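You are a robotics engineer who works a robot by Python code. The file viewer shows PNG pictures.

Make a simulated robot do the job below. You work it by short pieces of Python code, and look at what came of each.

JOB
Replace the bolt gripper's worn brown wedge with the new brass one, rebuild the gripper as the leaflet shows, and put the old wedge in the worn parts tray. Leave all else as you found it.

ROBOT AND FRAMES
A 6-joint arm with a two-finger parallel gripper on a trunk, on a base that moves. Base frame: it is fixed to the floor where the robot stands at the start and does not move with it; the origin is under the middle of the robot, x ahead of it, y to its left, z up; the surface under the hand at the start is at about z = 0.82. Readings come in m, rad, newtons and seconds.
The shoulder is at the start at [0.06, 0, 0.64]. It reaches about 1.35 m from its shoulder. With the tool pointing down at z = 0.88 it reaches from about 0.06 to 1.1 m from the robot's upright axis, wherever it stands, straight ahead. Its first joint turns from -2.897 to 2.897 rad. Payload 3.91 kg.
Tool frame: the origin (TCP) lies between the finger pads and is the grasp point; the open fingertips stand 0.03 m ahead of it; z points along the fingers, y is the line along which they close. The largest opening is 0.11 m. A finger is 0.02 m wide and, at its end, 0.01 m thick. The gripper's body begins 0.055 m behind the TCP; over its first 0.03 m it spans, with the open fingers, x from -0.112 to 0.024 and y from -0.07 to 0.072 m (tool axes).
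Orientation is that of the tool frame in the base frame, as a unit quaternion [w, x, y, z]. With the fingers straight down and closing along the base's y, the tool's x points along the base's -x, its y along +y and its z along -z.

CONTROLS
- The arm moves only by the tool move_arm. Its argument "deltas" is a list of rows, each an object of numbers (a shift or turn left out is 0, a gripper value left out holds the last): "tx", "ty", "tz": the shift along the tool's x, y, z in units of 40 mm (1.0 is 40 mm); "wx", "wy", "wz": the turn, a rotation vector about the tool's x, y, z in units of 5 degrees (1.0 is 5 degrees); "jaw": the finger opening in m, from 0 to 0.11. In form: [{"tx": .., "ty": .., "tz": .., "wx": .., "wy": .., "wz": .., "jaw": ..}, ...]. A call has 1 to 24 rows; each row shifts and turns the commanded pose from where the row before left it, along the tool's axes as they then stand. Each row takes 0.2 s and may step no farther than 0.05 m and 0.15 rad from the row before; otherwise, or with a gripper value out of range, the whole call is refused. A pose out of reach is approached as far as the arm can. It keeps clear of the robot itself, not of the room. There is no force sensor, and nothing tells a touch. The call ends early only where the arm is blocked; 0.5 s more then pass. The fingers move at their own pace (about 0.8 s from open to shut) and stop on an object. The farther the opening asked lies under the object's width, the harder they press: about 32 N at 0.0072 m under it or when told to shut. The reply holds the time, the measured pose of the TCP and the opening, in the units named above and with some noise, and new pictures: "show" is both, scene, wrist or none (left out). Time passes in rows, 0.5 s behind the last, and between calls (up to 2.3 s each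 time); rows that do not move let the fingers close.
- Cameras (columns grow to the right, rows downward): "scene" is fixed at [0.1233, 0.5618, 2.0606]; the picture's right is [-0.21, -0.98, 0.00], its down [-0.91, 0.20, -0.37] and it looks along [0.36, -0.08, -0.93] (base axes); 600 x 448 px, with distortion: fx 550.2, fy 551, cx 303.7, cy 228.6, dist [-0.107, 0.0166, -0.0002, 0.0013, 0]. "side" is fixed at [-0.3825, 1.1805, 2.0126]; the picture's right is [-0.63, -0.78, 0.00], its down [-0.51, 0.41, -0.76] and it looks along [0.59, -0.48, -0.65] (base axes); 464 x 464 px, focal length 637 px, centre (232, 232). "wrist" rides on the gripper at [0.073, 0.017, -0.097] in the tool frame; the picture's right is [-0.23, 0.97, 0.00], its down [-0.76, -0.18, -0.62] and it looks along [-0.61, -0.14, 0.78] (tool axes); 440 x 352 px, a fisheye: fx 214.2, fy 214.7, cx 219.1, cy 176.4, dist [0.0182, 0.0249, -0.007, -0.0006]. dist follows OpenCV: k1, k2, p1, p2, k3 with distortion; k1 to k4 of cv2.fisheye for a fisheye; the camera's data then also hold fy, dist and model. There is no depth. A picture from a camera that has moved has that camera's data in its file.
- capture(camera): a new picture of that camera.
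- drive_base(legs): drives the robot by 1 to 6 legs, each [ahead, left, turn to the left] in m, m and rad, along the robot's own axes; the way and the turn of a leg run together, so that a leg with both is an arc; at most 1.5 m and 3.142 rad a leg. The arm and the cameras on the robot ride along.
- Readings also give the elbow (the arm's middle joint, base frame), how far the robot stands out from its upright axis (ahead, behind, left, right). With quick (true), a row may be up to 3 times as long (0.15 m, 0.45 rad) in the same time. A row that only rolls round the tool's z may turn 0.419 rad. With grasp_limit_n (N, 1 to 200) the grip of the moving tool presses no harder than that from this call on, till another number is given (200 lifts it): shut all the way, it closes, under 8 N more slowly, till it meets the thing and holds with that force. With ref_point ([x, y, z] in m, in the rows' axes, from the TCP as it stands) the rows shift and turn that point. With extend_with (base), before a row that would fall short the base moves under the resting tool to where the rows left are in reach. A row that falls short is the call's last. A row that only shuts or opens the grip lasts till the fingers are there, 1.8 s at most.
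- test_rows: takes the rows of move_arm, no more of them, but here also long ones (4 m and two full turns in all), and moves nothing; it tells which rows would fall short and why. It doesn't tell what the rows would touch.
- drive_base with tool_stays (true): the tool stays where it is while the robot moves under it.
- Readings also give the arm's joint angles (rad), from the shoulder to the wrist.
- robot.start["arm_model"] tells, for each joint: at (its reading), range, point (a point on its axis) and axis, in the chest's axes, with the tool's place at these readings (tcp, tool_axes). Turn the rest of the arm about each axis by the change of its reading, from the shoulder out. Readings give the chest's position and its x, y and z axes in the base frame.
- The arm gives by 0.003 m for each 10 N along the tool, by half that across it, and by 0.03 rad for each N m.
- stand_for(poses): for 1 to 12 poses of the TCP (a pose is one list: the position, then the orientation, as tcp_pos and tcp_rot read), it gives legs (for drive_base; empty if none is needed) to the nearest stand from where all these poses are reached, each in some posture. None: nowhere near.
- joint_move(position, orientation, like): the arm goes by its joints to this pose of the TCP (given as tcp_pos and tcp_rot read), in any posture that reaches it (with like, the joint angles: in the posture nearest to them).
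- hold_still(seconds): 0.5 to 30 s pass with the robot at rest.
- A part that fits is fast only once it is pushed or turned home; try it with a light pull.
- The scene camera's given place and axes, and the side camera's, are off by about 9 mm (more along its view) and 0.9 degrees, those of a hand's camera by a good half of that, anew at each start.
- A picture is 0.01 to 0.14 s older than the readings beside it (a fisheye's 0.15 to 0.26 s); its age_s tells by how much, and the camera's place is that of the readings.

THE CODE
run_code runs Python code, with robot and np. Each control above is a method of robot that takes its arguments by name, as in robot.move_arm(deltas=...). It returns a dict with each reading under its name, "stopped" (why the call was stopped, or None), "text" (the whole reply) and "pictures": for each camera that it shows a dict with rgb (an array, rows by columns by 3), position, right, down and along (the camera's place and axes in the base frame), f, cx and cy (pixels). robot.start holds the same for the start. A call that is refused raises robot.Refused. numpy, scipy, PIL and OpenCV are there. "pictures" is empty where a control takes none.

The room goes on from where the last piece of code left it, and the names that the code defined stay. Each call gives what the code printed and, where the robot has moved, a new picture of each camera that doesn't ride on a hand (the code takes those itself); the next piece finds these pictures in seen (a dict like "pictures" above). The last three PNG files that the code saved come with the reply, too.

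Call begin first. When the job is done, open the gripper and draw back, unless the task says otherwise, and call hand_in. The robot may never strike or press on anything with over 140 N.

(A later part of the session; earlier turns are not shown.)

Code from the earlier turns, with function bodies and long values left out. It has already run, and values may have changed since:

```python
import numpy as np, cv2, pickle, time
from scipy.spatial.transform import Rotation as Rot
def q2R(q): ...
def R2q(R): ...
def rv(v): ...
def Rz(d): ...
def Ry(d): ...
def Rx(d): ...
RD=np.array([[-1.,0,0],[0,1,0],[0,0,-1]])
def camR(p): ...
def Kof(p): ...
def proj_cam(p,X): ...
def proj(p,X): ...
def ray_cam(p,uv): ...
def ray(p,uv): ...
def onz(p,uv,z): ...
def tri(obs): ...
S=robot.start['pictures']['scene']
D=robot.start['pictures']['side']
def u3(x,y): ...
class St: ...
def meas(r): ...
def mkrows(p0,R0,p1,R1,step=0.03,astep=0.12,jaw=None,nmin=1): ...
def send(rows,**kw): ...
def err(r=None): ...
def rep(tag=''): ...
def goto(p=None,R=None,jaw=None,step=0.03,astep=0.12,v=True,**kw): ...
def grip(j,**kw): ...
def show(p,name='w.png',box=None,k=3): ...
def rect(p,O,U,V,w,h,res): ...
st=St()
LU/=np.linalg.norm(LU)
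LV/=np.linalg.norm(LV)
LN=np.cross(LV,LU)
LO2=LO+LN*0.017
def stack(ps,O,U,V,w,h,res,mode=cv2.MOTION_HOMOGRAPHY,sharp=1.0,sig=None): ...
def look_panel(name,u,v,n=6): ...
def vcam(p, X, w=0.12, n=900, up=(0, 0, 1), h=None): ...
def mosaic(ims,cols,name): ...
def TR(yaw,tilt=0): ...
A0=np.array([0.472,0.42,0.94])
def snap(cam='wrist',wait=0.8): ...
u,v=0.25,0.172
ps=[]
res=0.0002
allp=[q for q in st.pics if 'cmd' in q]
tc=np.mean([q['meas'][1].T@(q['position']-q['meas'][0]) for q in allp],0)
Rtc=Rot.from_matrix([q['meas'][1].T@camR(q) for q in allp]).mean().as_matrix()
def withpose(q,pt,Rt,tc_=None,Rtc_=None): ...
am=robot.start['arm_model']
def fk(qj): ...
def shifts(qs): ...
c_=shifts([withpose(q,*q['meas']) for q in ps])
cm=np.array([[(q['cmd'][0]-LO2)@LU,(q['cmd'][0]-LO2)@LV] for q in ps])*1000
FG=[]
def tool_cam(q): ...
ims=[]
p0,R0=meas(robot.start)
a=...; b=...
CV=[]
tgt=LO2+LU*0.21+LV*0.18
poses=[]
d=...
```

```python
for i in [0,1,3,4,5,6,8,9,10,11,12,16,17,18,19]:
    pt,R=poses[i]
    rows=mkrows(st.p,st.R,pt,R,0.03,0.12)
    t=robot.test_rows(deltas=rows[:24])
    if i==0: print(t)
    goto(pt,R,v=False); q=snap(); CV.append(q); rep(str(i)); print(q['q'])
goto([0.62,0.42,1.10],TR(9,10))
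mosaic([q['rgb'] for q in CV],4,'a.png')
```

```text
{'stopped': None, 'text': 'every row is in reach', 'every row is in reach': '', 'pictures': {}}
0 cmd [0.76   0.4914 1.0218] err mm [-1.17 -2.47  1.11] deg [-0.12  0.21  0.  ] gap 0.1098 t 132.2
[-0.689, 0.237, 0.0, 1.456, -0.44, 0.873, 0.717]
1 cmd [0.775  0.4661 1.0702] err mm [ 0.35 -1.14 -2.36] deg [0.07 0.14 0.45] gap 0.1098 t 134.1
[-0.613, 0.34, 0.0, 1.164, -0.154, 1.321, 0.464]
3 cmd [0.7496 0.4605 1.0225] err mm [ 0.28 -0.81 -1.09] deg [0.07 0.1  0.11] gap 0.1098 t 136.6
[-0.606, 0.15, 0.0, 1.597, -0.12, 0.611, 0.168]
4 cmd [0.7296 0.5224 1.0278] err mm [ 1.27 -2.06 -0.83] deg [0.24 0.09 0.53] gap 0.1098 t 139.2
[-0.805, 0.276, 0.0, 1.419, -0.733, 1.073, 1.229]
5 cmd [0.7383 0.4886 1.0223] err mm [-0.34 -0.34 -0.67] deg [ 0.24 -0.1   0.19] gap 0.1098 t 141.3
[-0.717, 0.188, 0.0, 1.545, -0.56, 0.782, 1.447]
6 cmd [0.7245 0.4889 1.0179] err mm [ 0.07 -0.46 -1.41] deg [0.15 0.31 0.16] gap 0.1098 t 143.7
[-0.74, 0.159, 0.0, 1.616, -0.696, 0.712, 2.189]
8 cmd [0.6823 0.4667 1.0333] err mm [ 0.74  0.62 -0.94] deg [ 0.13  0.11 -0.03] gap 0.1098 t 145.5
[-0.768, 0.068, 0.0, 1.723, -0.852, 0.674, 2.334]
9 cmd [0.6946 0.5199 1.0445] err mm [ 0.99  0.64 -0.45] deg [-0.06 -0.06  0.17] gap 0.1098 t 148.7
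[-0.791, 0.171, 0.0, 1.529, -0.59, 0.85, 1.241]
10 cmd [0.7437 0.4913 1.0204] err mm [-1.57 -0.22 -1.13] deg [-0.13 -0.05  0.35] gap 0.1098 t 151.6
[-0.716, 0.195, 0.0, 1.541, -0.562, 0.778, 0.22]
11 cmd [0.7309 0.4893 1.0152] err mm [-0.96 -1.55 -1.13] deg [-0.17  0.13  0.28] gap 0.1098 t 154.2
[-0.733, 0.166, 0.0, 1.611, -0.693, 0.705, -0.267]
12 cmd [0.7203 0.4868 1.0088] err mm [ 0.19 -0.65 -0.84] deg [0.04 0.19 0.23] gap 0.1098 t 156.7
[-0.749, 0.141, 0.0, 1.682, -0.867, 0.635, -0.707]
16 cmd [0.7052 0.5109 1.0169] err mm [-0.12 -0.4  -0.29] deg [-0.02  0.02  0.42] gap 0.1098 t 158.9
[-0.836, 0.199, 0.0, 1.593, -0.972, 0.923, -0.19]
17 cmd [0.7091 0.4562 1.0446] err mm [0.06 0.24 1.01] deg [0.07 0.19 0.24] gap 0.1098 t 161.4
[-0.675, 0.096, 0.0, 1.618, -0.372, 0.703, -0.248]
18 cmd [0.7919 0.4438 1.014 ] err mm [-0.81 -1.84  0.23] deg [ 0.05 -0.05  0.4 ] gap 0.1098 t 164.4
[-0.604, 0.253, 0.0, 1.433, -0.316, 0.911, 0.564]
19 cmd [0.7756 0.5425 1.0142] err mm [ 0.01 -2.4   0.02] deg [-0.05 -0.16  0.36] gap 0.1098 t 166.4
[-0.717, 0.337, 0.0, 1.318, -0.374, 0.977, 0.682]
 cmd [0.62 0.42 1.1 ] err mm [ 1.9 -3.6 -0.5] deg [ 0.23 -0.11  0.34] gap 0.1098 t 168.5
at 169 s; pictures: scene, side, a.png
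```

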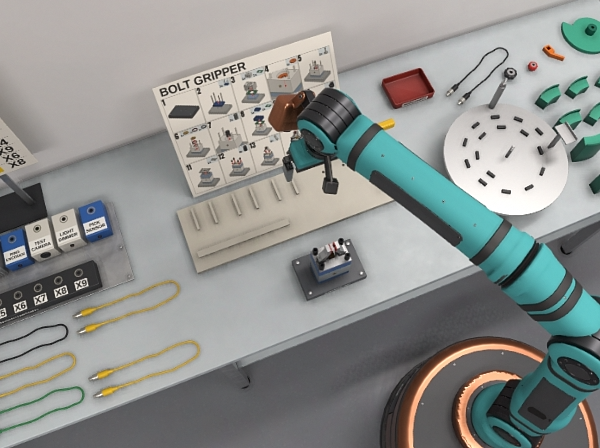

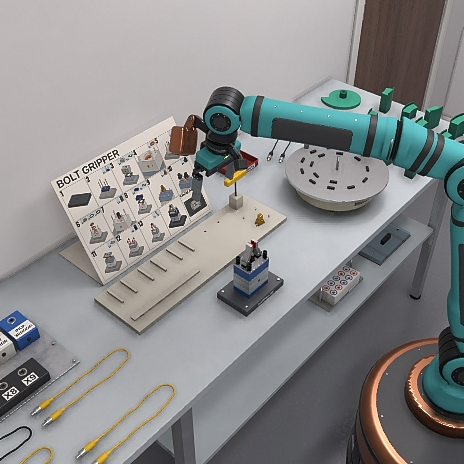

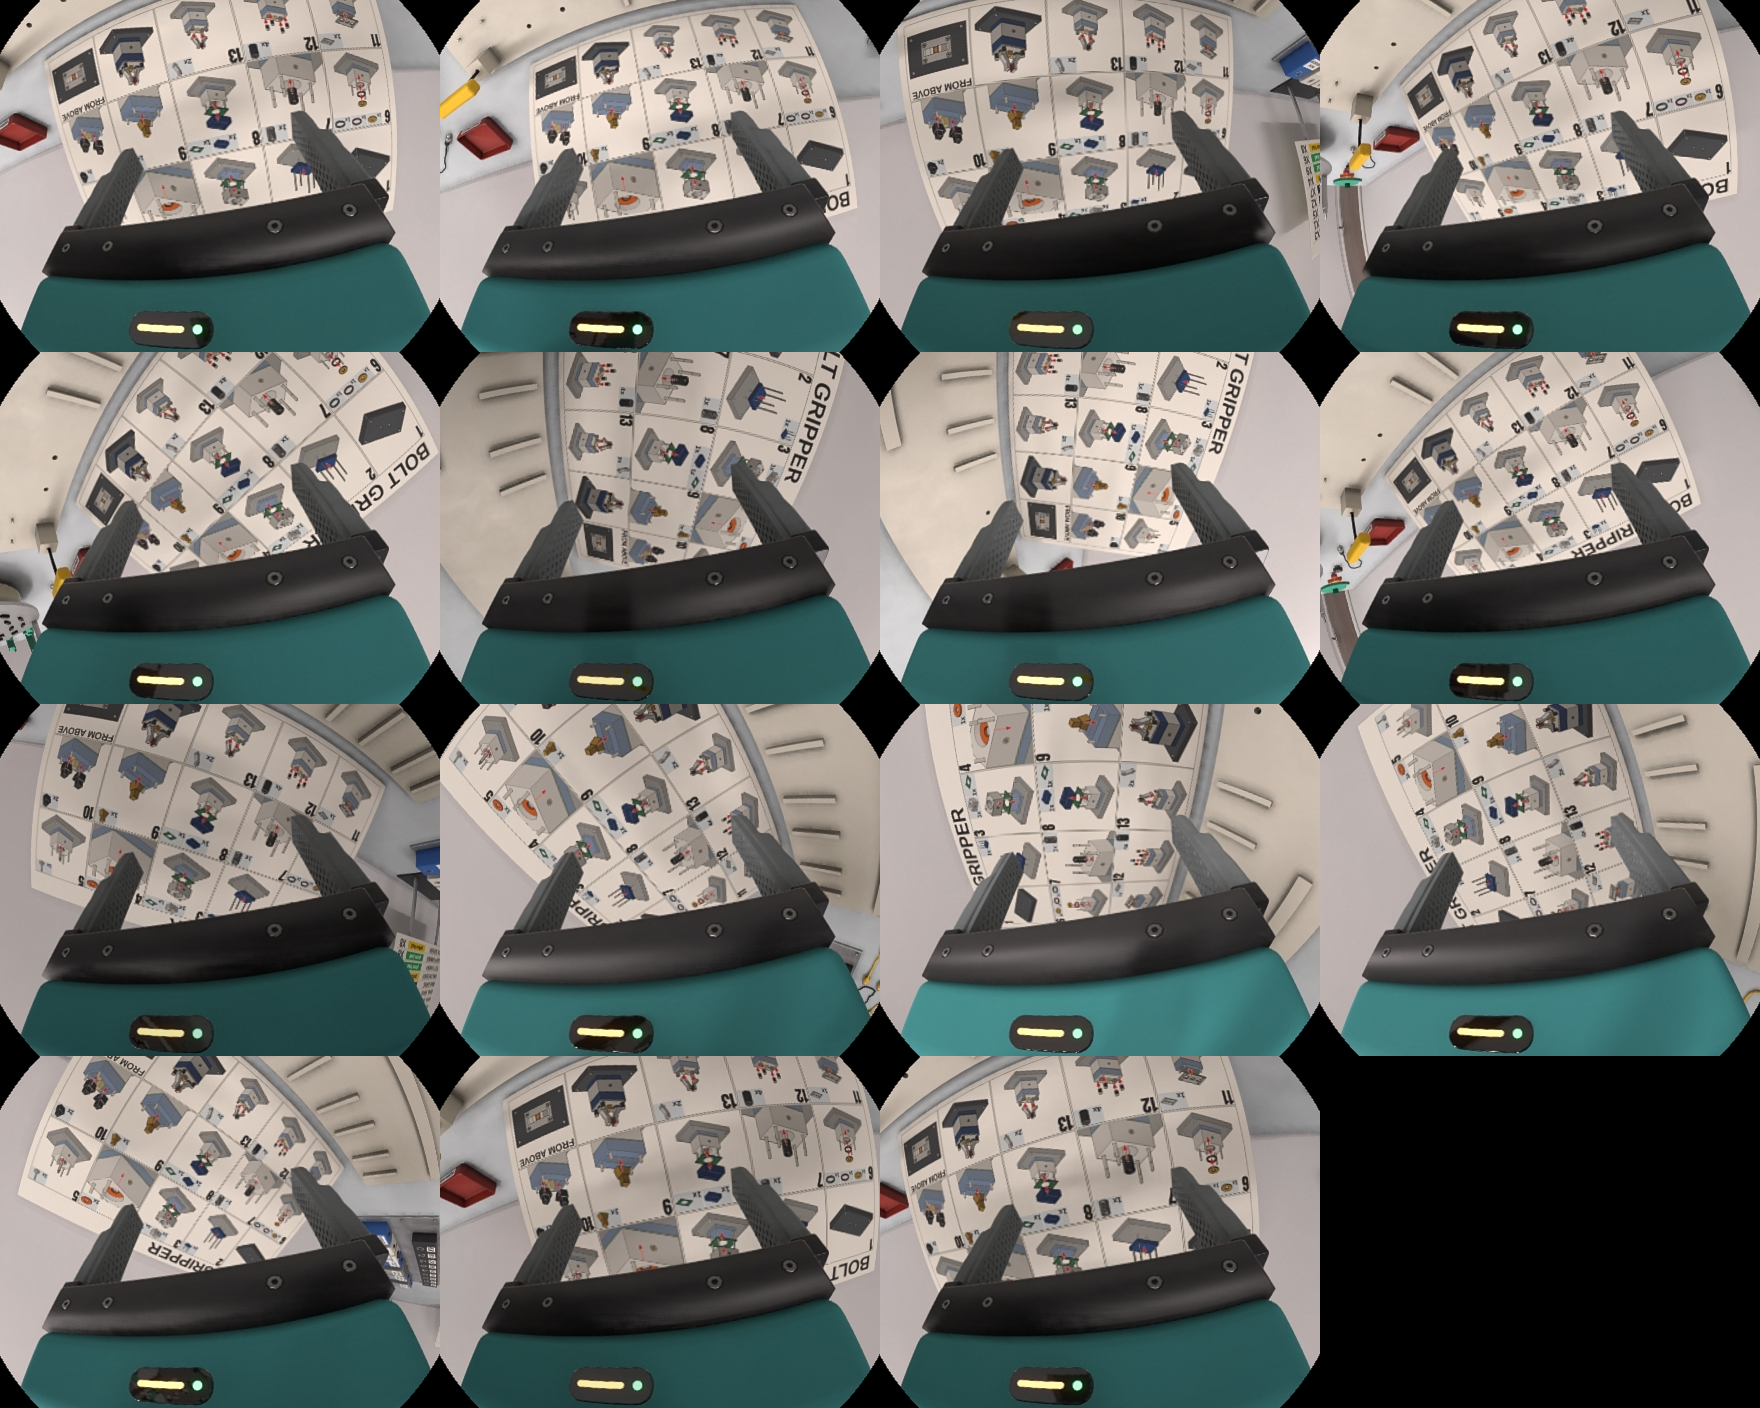

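```python
from scipy.optimize import least_squares
from scipy.sparse import lil_matrix
mask=np.zeros((352,440),np.uint8)
cv2.fillPoly(mask,[np.array([[5,60],[55,4],[385,4],[435,60],[435,170],[385,170],[330,122],[300,103],[285,108],[286,140],[314,188],[128,216],[148,168],[134,142],[120,145],[95,172],[68,218],[5,218]])],255)
O=LO2-0.005*LU-0.005*LV; res=0.0005; Wd,Hd=0.43,0.31
def rectm(q):
    g=cv2.cvtColor(rect(q,O,LU,LV,Wd,Hd,res),cv2.COLOR_RGB2GRAY)
    m=rect(dict(q,rgb=mask),O,LU,LV,Wd,Hd,res)>250
    return g,m.astype(np.uint8)
views=CV+ps
RM=[rectm(q) for q in views]
sift=cv2.SIFT_create(); g0,m0=RM[7]; k0,d0=sift.detectAndCompute(g0,m0)
bf=cv2.BFMatcher(); Hs=[]; Wp=[]
for g,m in RM:
    k,d=sift.detectAndCompute(g,m); mm=[a for a,b in bf.knnMatch(d,d0,k=2) if a.distance<0.75*b.distance]
    H,inl=cv2.findHomography(np.float32([k[a.queryIdx].pt for a in mm]),np.float32([k0[a.trainIdx].pt for a in mm]),cv2.RANSAC,2.0)
    Hs.append(H); gw=cv2.warpPerspective(g,H,g.shape[::-1],flags=cv2.INTER_CUBIC).astype(np.float32); mw=cv2.warpPerspective(m,H,g.shape[::-1],flags=cv2.INTER_NEAREST)
    Wp.append((gw,mw))
ref=sum(g/np.percentile(g[m>0],85)*m for g,m in Wp[:15])/np.maximum(sum(m.astype(float) for g,m in Wp[:15]),1)
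ref=(ref*200).astype(np.float32); cov=(sum(m.astype(int) for g,m in Wp[:15])>=4).astype(np.uint8)
fp=cv2.goodFeaturesToTrack(cv2.GaussianBlur(ref,(0,0),2),160,0.02,22,mask=cv2.erode(cov,np.ones((45,45)),borderValue=0),blockSize=15).reshape(-1,2).astype(int)
obs=[]; hw=18
for vi,((gw,mw),H,q) in enumerate(zip(Wp,Hs,views)):
    for fi,(x,y) in enumerate(fp):
        if mw[y-hw-3:y+hw+4,x-hw-3:x+hw+4].min()==0: continue
        t=np.ascontiguousarray(ref[y-hw:y+hw+1,x-hw:x+hw+1]); a=np.ascontiguousarray(gw[y-hw-3:y+hw+4,x-hw-3:x+hw+4])
        try: cc,M=cv2.findTransformECC(t,a,np.float32([[1,0,3],[0,1,3]]),cv2.MOTION_TRANSLATION,(3,30,1e-5),None,5)
        except: continue
        if cc<0.93: continue
        pp=np.linalg.inv(H)@[x+M[0,2]-3,y+M[1,2]-3,1]; pp=pp[:2]/pp[2]
        obs.append((vi,fi,*proj(q,O+LU*res*pp[0]+LV*res*pp[1])[0]))
obs=np.array(obs); print(len(fp),len(obs))
vi=obs[:,0].astype(int); fi=obs[:,1].astype(int); nv=len(views); nf=len(fp)
def tool_read(q):
    Rt=camR(q)@Rtc.T; Rt=Rot.from_matrix(Rt).as_matrix()
    return 0.5*(q['position']-Rt@tc)+0.5*q['meas'][0],Rt
TRd=[tool_read(q) for q in views]; P0=np.array([a for a,b in TRd]); R0s=np.array([b for a,b in TRd])
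def unpack(x): return x[:6],x[6:9],x[9:9+6*nv].reshape(nv,6),x[9+6*nv:].reshape(nf,2)
def f(x):
    he,pl,dv,uv=unpack(x)
    X=O+uv[:,:1]*LU+uv[:,1:]*LV+(pl[0]+pl[1]*(uv[:,:1]-.2)+pl[2]*(uv[:,1:]-.15))*LN
    Rt=Rot.from_rotvec(dv[:,3:]).as_matrix()@R0s; pc=P0+dv[:,:3]+Rt@(tc+he[:3]); Rc=Rt@rv(he[3:])@Rtc
    Xc=np.einsum('nij,ni->nj',Rc[vi],X[fi]-pc[vi])
    e=(proj_cam(views[0],Xc)-obs[:,2:])/0.15
    w=np.where(np.arange(nv)<15,1,0.4)[:,None]
    return np.r_[e.ravel(),(dv[:,:3]/0.0006*w).ravel(),(dv[:,3:]/0.002*w).ravel()]
x0=np.r_[np.zeros(9+6*nv),(fp*res).ravel()]
sol=least_squares(f,x0,x_scale=1e-3,loss='soft_l1',max_nfev=25)
he,pl,dv,uv=unpack(sol.x); print('he',he[:3]*1000,np.degrees(he[3:]),pl,'rms px',np.std(f(sol.x)[:2*len(obs)])*0.15)
Cv=np.linalg.inv(sol.jac.T@sol.jac); print(np.sqrt(np.diag(Cv))[:6]*[1e3,1e3,1e3,57,57,57])
for i,q in enumerate(views):
    pt=P0[i]+dv[i,:3]; Rt=rv(dv[i,3:])@R0s[i]
    print(i,np.round(dv[i,:3]*1000,2),np.round(np.degrees(dv[i,3:]),2),'true-cmd',np.round((pt-q['cmd'][0])*1000,2),np.round(np.degrees(Rot.from_matrix(Rt@q['cmd'][1].T).as_rotvec()),2))
```

```text
160 2703
he [-1.1592  2.8118  4.7155] [-0.2023 -0.0761 -0.0346] [-0.0049 -0.0007  0.0011] rms px 0.07575354756959943
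[1.3609 0.8988 2.898  0.0493 0.0459 0.1738]
0 [ 0.25 -0.89 -0.61] [-0.    0.01  0.  ] true-cmd [-0.06 -3.21  0.72] [-0.11  0.15 -0.05]
1 [ 2.07 -0.22 -1.26] [-0.04 -0.03 -0.05] true-cmd [ 2.81 -0.83 -3.6 ] [0.04 0.19 0.42]
2 [-1.34 -0.77 -1.38] [-0.04  0.01 -0.  ] true-cmd [ 0.1  -1.07 -2.56] [ 0.06 -0.01  0.13]
3 [ 0.41 -0.92 -0.51] [-0.05 -0.03  0.05] true-cmd [ 1.25 -3.2  -1.69] [0.2  0.1  0.38]
4 [-0.22 -3.87 -0.8 ] [-0.05 -0.01 -0.01] true-cmd [ 0.33 -3.53 -0.74] [ 0.14 -0.11  0.1 ]
5 [-0.6  -5.94 -1.45] [ 0.   -0.01 -0.05] true-cmd [-0.69 -5.56 -2.43] [-0.01  0.32 -0.03]
6 [-0.8  -5.57 -0.59] [-0.08 -0.01 -0.04] true-cmd [ 0.59 -4.69 -1.72] [-0.    0.14 -0.07]
7 [ 0.28 -2.77 -1.24] [-0.   -0.01 -0.01] true-cmd [ 2.21 -1.85 -2.11] [ 0.03 -0.02  0.16]
8 [-1.93  0.32 -1.27] [-0.02  0.03  0.01] true-cmd [-2.94 -0.95 -2.68] [-0.1  -0.06  0.2 ]
9 [-3.74  1.16 -3.63] [0.01 0.04 0.01] true-cmd [-3.73 -0.62 -4.09] [-0.15  0.32  0.34]
10 [-5.46 -0.13 -6.72] [-0.1   0.05  0.05] true-cmd [-4.13 -1.   -6.54] [0.1  0.23 0.22]
11 [-3.39  2.16 -4.82] [-0.01  0.05  0.03] true-cmd [-3.2   0.83 -4.86] [-0.01  0.13  0.4 ]
12 [-3.17  1.15 -3.05] [-0.06  0.04  0.05] true-cmd [-2.72  0.85 -1.14] [0.16 0.09 0.12]
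13 [ 0.96 -0.5  -0.84] [ 0.03  0.01 -0.06] true-cmd [ 0.18 -1.79  0.07] [-0.01 -0.13  0.39]
14 [ 0.16 -1.26 -1.11] [ 0.07 -0.   -0.04] true-cmd [-0.13 -3.32 -1.98] [-0.02 -0.07  0.37]
15 [ 0.06  0.07 -1.05] [ 0.03  0.01 -0.07] true-cmd [-0.46 -2.85 -2.29] [0.08 0.14 0.38]
16 [-0.36 -0.35 -1.25] [-0.01  0.   -0.  ] true-cmd [-0.11 -1.85 -1.84] [0.05 0.12 0.34]
17 [-0.45 -0.25 -0.31] [ 0.04  0.01 -0.01] true-cmd [-0.45 -2.48 -1.47] [0.05 0.03 0.3 ]
18 [-0.11 -0.44 -0.38] [-0.05 -0.    0.02] true-cmd [-0.01 -2.23 -1.09] [0.05 0.09 0.34]
19 [-0.35 -0.08  0.27] [ 0.02 -0.    0.03] true-cmd [ 0.09 -2.71 -0.36] [0.02 0.12 0.3 ]
20 [-0.57 -0.88 -0.73] [ 0.01  0.02 -0.03] true-cmd [-0.   -3.1  -0.47] [0.06 0.01 0.33]
21 [-0.24  0.07 -0.47] [ 0.02  0.   -0.01] true-cmd [-0.7  -2.56 -0.93] [0.05 0.09 0.32]
22 [-0.35  0.32 -0.85] [-0.04 -0.    0.02] true-cmd [ 0.42 -2.35 -0.82] [0.06 0.05 0.32]
23 [-0.33 -0.07  0.37] [ 0.02  0.01 -0.03] true-cmd [-1.04 -2.77 -1.18] [0.06 0.06 0.32]
24 [-0.22 -0.34 -0.08] [-0.03 -0.01  0.02] true-cmd [-0.   -3.24 -0.78] [0.06 0.13 0.33]
25 [-0.7  -0.94 -0.49] [ 0.02  0.01 -0.05] true-cmd [ 0.5  -2.12 -1.69] [0.07 0.07 0.34]
26 [-0.37 -1.52 -0.36] [ 0.05  0.01 -0.04] true-cmd [-0.07 -0.99 -1.31] [0.04 0.11 0.33]
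27 [-0.52  0.36 -0.53] [ 0.02 -0.    0.06] true-cmd [-0.61 -1.06 -1.55] [0.02 0.05 0.26]
28 [-0.58 -1.26 -0.42] [ 0.04  0.01 -0.01] true-cmd [ 0.22 -1.12 -0.27] [0.03 0.03 0.29]
29 [-0.63 -0.33 -0.99] [-0.   -0.01  0.03] true-cmd [ 0.49 -1.09  0.61] [0.02 0.18 0.33]
30 [-0.51  0.15  0.53] [0.02 0.   0.04] true-cmd [-0.88 -1.38  1.03] [0.03 0.02 0.28]
at 169 s; pictures: none, as the robot has not moved
```

```python
def gn(f,x,it=6,eps=1e-6):
    for k in range(it):
        r0=f(x); J=np.stack([(f(x+eps*e)-r0)/eps for e in np.eye(len(x))],1)
        dx=np.linalg.lstsq(J.T@J+1e-3*np.eye(len(x)),-J.T@r0,rcond=None)[0]; x=x+dx
    return x,np.linalg.pinv(J.T@J)
xs,Cv=gn(f,sol.x,5)
he,pl,dv,uv=unpack(xs); print('he',he[:3]*1000,np.degrees(he[3:]),pl,'rms px',np.std(f(xs)[:2*len(obs)])*0.15)
print(np.sqrt(np.diag(Cv))[:6]*[1e3,1e3,1e3,57,57,57])
for i,q in enumerate(views):
    pt=P0[i]+dv[i,:3]; Rt=rv(dv[i,3:])@R0s[i]
    print(i,np.round(dv[i,:3]*1000,2),np.round(np.degrees(dv[i,3:]),2),'true-cmd',np.round((pt-q['cmd'][0])*1000,2),np.round(np.degrees(Rot.from_matrix(Rt@q['cmd'][1].T).as_rotvec()),2))
tc2=tc+he[:3]; Rtc2=rv(he[3:])@Rtc
ims=[]
for q in FG:
    t=withpose(q,np.zeros(3),np.eye(3),tc2,Rtc2); im=cv2.resize(q['rgb'][95:235,60:380],None,fx=3,fy=3,interpolation=cv2.INTER_CUBIC)
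    for sy in (-1,1):
        for sx in (-1,1):
          for z in (0.03,0.02,0.01,0,-0.01,-0.02):
            uv_=(proj(t,[sx*0.01,sy*q['gap']/2,z])[0]-[60,95]+.5)*3-.5
            cv2.circle(im,(int(round(uv_[0])),int(round(uv_[1]))),1,(255,0,0),-1)
    ims.append(im)
mosaic(ims,2,'a.png')
```

```text
he [-5.0405  4.3246 -0.3173] [-0.3917 -0.0499  0.3323] [-0.0029  0.0018  0.0079] rms px 0.05289652524357518
[0.331  0.2615 1.2153 0.0436 0.0412 0.1411]
0 [ 0.42 -0.15  0.24] [0.01 0.08 0.03] true-cmd [ 0.1  -2.47  1.57] [-0.1   0.22 -0.02]
1 [0.13 0.16 0.25] [-0.03  0.03 -0.06] true-cmd [ 0.87 -0.45 -2.09] [0.05 0.24 0.4 ]
2 [-0.17  0.32 -0.78] [-0.01 -0.02 -0.03] true-cmd [ 1.27  0.02 -1.96] [ 0.1  -0.05  0.1 ]
3 [0.07 0.07 0.55] [-0.07  0.03  0.11] true-cmd [ 0.91 -2.2  -0.64] [0.17 0.16 0.45]
4 [-0.51 -0.26 -0.09] [-0.1  -0.   -0.04] true-cmd [ 0.04  0.08 -0.03] [ 0.08 -0.11  0.08]
5 [-0.19 -0.02  0.09] [ 0.01 -0.08 -0.02] true-cmd [-0.28  0.36 -0.89] [-0.01  0.24  0.  ]
6 [-0.24  0.1   0.71] [-0.08 -0.13  0.01] true-cmd [ 1.15  0.98 -0.42] [-0.    0.02 -0.02]
7 [-0.16 -0.45 -0.25] [-0.   -0.02  0.06] true-cmd [ 1.77  0.47 -1.12] [ 0.03 -0.04  0.23]
8 [ 0.1  -0.55  0.62] [-0.01  0.01  0.  ] true-cmd [-0.9  -1.82 -0.79] [-0.09 -0.09  0.19]
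9 [0.2  0.05 0.22] [ 0.05 -0.04 -0.07] true-cmd [ 0.21 -1.73 -0.24] [-0.11  0.24  0.26]
10 [-0.06 -0.35 -0.41] [-0.03  0.02  0.06] true-cmd [ 1.27 -1.22 -0.23] [0.17 0.2  0.24]
11 [0.36 0.34 0.33] [ 0.03 -0.12  0.04] true-cmd [ 0.56 -0.99  0.29] [ 0.03 -0.04  0.41]
12 [-0.26  0.16 -0.63] [ 0.03 -0.04  0.06] true-cmd [ 0.19 -0.14  1.28] [0.25 0.01 0.13]
13 [ 0.69 -0.01 -0.49] [ 0.06  0.07 -0.07] true-cmd [-0.09 -1.3   0.42] [ 0.02 -0.07  0.37]
14 [-0.14 -0.17  0.08] [ 0.07  0.03 -0.02] true-cmd [-0.44 -2.23 -0.78] [-0.01 -0.04  0.38]
15 [ 0.18  0.85 -0.8 ] [ 0.01  0.   -0.15] true-cmd [-0.34 -2.07 -2.05] [0.06 0.14 0.3 ]
16 [-0.1   0.29 -0.98] [-0.01  0.03 -0.04] true-cmd [ 0.15 -1.22 -1.56] [0.06 0.14 0.3 ]
17 [-0.1   0.4  -0.08] [ 0.04  0.1  -0.02] true-cmd [-0.09 -1.83 -1.24] [0.06 0.13 0.29]
18 [ 0.18  0.17 -0.14] [-0.06  0.05 -0.02] true-cmd [ 0.28 -1.62 -0.86] [0.04 0.14 0.29]
19 [-0.07  0.44  0.48] [0.05 0.02 0.02] true-cmd [ 0.37 -2.2  -0.15] [0.05 0.14 0.29]
20 [-0.13 -0.2  -0.42] [-0.    0.16 -0.06] true-cmd [ 0.43 -2.42 -0.16] [0.05 0.15 0.3 ]
21 [ 0.04  0.71 -0.2 ] [ 0.03  0.05 -0.04] true-cmd [-0.42 -1.92 -0.66] [0.05 0.14 0.3 ]
22 [-0.    0.99 -0.6 ] [-0.05  0.1   0.  ] true-cmd [ 0.77 -1.68 -0.56] [0.05 0.15 0.3 ]
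23 [0.   0.62 0.71] [ 0.02  0.09 -0.06] true-cmd [-0.71 -2.07 -0.85] [0.05 0.14 0.29]
24 [0.   0.3  0.08] [-0.03  0.02 -0.01] true-cmd [ 0.22 -2.59 -0.61] [0.06 0.15 0.3 ]
25 [-0.41 -0.2  -0.15] [ 0.01  0.08 -0.09] true-cmd [ 0.79 -1.37 -1.35] [0.06 0.14 0.3 ]
26 [-0.13 -0.88 -0.18] [ 0.05  0.04 -0.08] true-cmd [ 0.17 -0.35 -1.14] [0.05 0.14 0.29]
27 [-0.16  0.95 -0.25] [0.05 0.07 0.1 ] true-cmd [-0.25 -0.47 -1.27] [0.06 0.12 0.3 ]
28 [-0.17 -0.69 -0.19] [ 0.06  0.12 -0.  ] true-cmd [ 0.63 -0.56 -0.04] [0.05 0.14 0.3 ]
29 [-0.51  0.21 -0.74] [ 0.02 -0.08 -0.01] true-cmd [ 0.61 -0.56  0.86] [0.05 0.12 0.29]
30 [-0.08  0.7   0.77] [0.05 0.12 0.06] true-cmd [-0.45 -0.83  1.27] [0.05 0.13 0.3 ]
at 169 s; pictures: a.png
```

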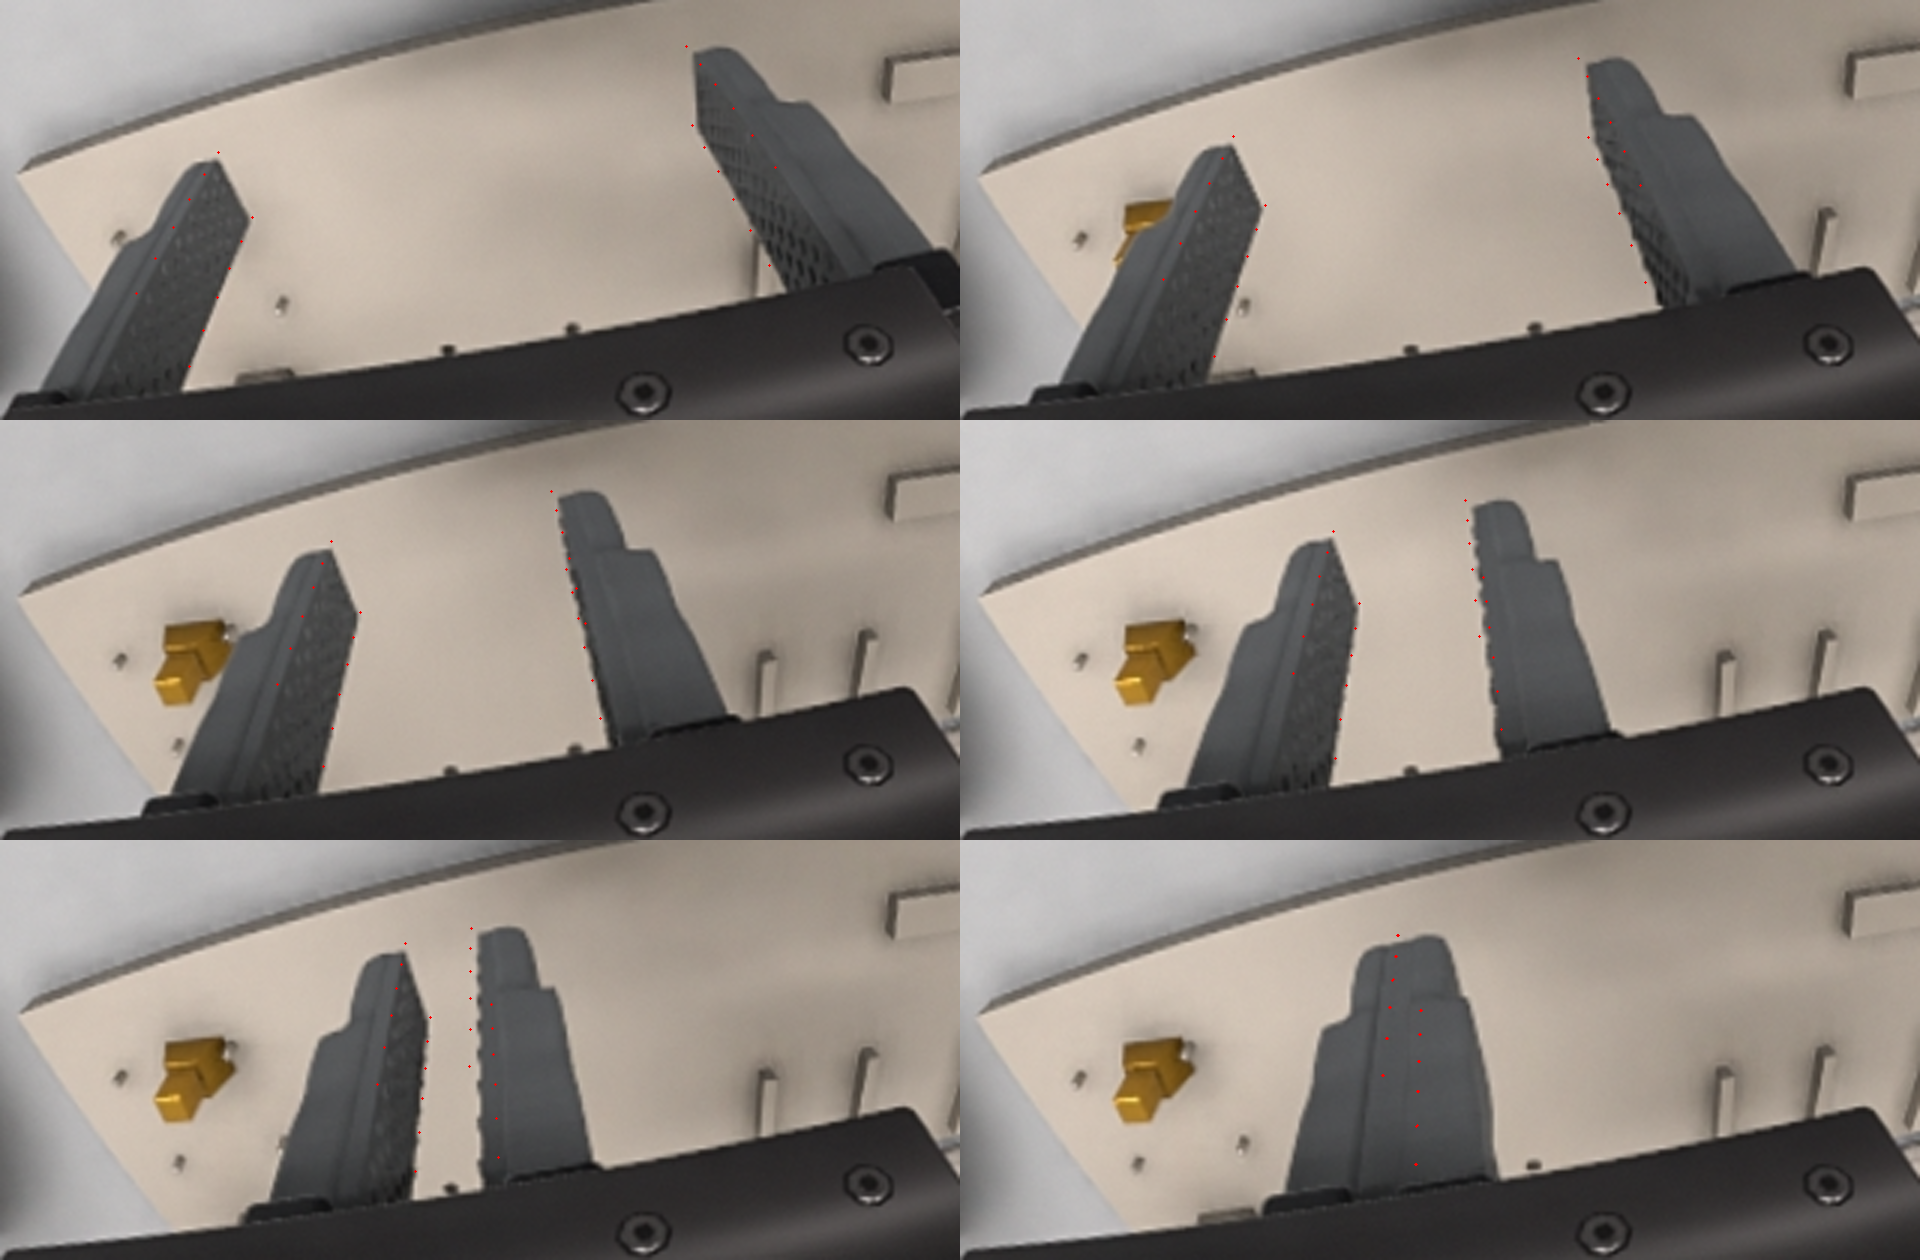

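```python
def boxpts(x0,x1,y0,y1,z0,z1,s=0.008):
    g=[np.linspace(a,b,max(2,int(np.ceil((b-a)/s))+1)) for a,b in((x0,x1),(y0,y1),(z0,z1))]
    return np.stack(np.meshgrid(*g),-1).reshape(-1,3)
def handpts(gap):
    P=[boxpts(-.025,.025,-.075,.075,-.13,-.055),boxpts(-.145,-.05,-.02,.085,-.16,-.05),boxpts(.04,.095,0,.045,-.13,-.08),boxpts(-.06,.06,-.06,.06,-.27,-.13,.015)]
    for s in (1,-1):
        a,b=sorted((s*gap/2,s*(gap/2+0.010))); P.append(boxpts(-.01,.01,a,b,0.005,.03,.004))
        a,b=sorted((s*gap/2,s*(gap/2+0.02))); P.append(boxpts(-.01,.01,a,b,-.055,.005))
    return np.vstack(P)
def boxd(P,c,R,h):
    d=np.abs((P-c)@R)-h; return np.linalg.norm(np.maximum(d,0),axis=1)+np.minimum(d.max(1),0)
def clear(p,R,gap=0.11,top=0.995):
    P=handpts(gap)@R.T+p
    o=dict(table=P[:,2].min()-0.83,
      asm=boxd(P,np.array([A0[0],A0[1],0.875]),Rz(9),np.array([.03,.042,.075])).min(),
      jaws=boxd(P,np.array([A0[0],A0[1],0.9]),Rz(9),np.array([.011,.025,top-0.9])).min(),
      leaf=boxd(P,LO2+LU*.21+LV*.15,np.stack([LU,LV,LN],1),np.array([.215,.155,.004])).min(),
      key=boxd(P,np.array([.765,.215,.88]),Rz(9),np.array([.02,.05,.085])).min(),
      turn=boxd(P,np.array([.64,-.05,.86]),np.eye(3),np.array([.16,.16,.05])).min())
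    return {k:round(float(v),3) for k,v in o.items()}
def cal(q):
    pt,Rt=tool_read(q); d=withpose(q,pt,Rt,tc2,Rtc2); d['tp'],d['tR']=pt,Rt; return d
plan=[]
for yaw,tilt,off,dist in [(9,45,22,0.215),(9,20,20,0.2),(-36,0,20,0.2),(-81,0,20,0.2),(-81,40,22,0.22),(-110,0,20,0.2),(9,0,5,0.21),(54,0,20,0.2),(99,0,20,0.2),(99,45,22,0.22),(144,0,20,0.2),(189,0,20,0.2),(189,25,25,0.21)]:
    R=TR(yaw,tilt); vd=R@np.array([-np.sin(np.radians(off)),-0.1,np.cos(np.radians(off))])
    pt=np.array([0.472,0.42,0.945])-vd*dist-R@tc2
    plan.append((pt,R)); print(yaw,tilt,pt,clear(pt,R))
```

```text
9 45 [0.3916 0.407  1.0067] {'table': 0.148, 'asm': 0.048, 'jaws': 0.052, 'leaf': 0.388, 'key': 0.321, 'turn': 0.252}
9 20 [0.4402 0.4132 1.0288] {'table': 0.167, 'asm': 0.049, 'jaws': 0.03, 'leaf': 0.33, 'key': 0.282, 'turn': 0.256}
-36 0 [0.4695 0.4196 1.0349] {'table': 0.175, 'asm': 0.055, 'jaws': 0.03, 'leaf': 0.247, 'key': 0.204, 'turn': 0.272}
-81 0 [0.47   0.4215 1.0349] {'table': 0.175, 'asm': 0.06, 'jaws': 0.043, 'leaf': 0.292, 'key': 0.203, 'turn': 0.241}
-81 40 [0.4597 0.4992 1.0159] {'table': 0.157, 'asm': 0.052, 'jaws': 0.052, 'leaf': 0.281, 'key': 0.307, 'turn': 0.372}
-110 0 [0.471  0.4223 1.0349] {'table': 0.175, 'asm': 0.056, 'jaws': 0.034, 'leaf': 0.294, 'key': 0.245, 'turn': 0.228}
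9 0 [0.5198 0.4268 1.0561] {'table': 0.196, 'asm': 0.078, 'jaws': 0.051, 'leaf': 0.228, 'key': 0.231, 'turn': 0.277}
54 0 [0.4724 0.4175 1.0349] {'table': 0.175, 'asm': 0.055, 'jaws': 0.03, 'leaf': 0.284, 'key': 0.241, 'turn': 0.278}
99 0 [0.474  0.4185 1.0349] {'table': 0.175, 'asm': 0.06, 'jaws': 0.043, 'leaf': 0.289, 'key': 0.254, 'turn': 0.294}
99 45 [0.4852 0.3349 1.0087] {'table': 0.15, 'asm': 0.049, 'jaws': 0.055, 'leaf': 0.279, 'key': 0.184, 'turn': 0.131}
144 0 [0.4745 0.4204 1.0349] {'table': 0.175, 'asm': 0.055, 'jaws': 0.03, 'leaf': 0.298, 'key': 0.26, 'turn': 0.272}
189 0 [0.4735 0.422  1.0349] {'table': 0.175, 'asm': 0.056, 'jaws': 0.03, 'leaf': 0.317, 'key': 0.257, 'turn': 0.264}
189 25 [0.5302 0.43   1.0192] {'table': 0.158, 'asm': 0.047, 'jaws': 0.039, 'leaf': 0.214, 'key': 0.186, 'turn': 0.267}
at 169 s; pictures: none, as the robot has not moved
```

```python
AV=[]
up=np.array([0,0,0.035])
for pt,R in plan:
    send(mkrows(st.p,st.R,st.p+up,st.R)+mkrows(st.p+up,st.R,pt+up,R,astep=0.14)+mkrows(pt+up,R,pt,R))
    AV.append(cal(snap())); rep()
goto(st.p+up); goto([0.5,0.42,1.08],TR(99),astep=0.14)
C0=np.array([0.472,0.42,0.935])
for nm,idx in zip('abc',[(0,9,4,12),(1,6,8,3),(2,5,7,10)]):
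    mosaic([vcam(AV[i],C0,0.14,840)['rgb'] for i in idx],2,nm+'.png')
```

```text
cmd [0.3916 0.407  1.0067] err mm [ 2.63 -4.08 -1.43] deg [-0.16  0.04  0.37] gap 0.1098 t 172.4
 cmd [0.4402 0.4132 1.0288] err mm [-0.03 -3.27 -2.01] deg [-0.09  0.01  0.07] gap 0.1098 t 175.3
 cmd [0.4695 0.4196 1.0349] err mm [ 1.12 -2.44 -0.75] deg [-0.07  0.14  0.47] gap 0.1098 t 178.9
 cmd [0.47   0.4215 1.0349] err mm [ 2.44 -2.63 -2.15] deg [-0.01  0.16  0.49] gap 0.1098 t 182.3
 cmd [0.4597 0.4992 1.0159] err mm [ 0.22 -2.85 -1.34] deg [-0.06 -0.25  0.07] gap 0.1098 t 185.3
 cmd [0.471  0.4223 1.0349] err mm [ 1.94 -2.52 -1.35] deg [-0.19 -0.13  0.46] gap 0.1098 t 188.8
 cmd [0.5198 0.4268 1.0561] err mm [-1.2  -2.89 -0.52] deg [ 0.02 -0.23  0.29] gap 0.1098 t 194.0
 cmd [0.4724 0.4175 1.0349] err mm [ 0.74 -3.98 -0.45] deg [0.1  0.05 0.1 ] gap 0.1098 t 197.2
 cmd [0.474  0.4185 1.0349] err mm [ 0.56 -0.97 -1.35] deg [-0.25  0.06  0.17] gap 0.1098 t 200.6
 cmd [0.4852 0.3349 1.0087] err mm [ 1.46 -4.75 -0.48] deg [-0.02 -0.07  0.28] gap 0.1098 t 203.9
 cmd [0.4745 0.4204 1.0349] err mm [ 2.38 -0.66 -2.05] deg [ 0.07 -0.14  0.11] gap 0.1098 t 207.5
 cmd [0.4735 0.422  1.0349] err mm [-0.73 -4.84 -1.85] deg [-0.01  0.11  0.18] gap 0.1098 t 210.8
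 cmd [0.5302 0.43   1.0192] err mm [-2.43 -4.31 -0.53] deg [ 0.2  -1.01  0.02] gap 0.1098 t 213.8
 cmd [0.5302 0.43   1.0542] err mm [-1.23 -3.31 -1.13] deg [ 0.2  -1.01  0.02] gap 0.1098 t 214.6
 cmd [0.5  0.42 1.08] err mm [-1.2 -1.6 -1. ] deg [-0.01 -0.89  0.08] gap 0.1098 t 217.6
at 218 s; pictures: scene, side, a.png, b.png, c.png
```

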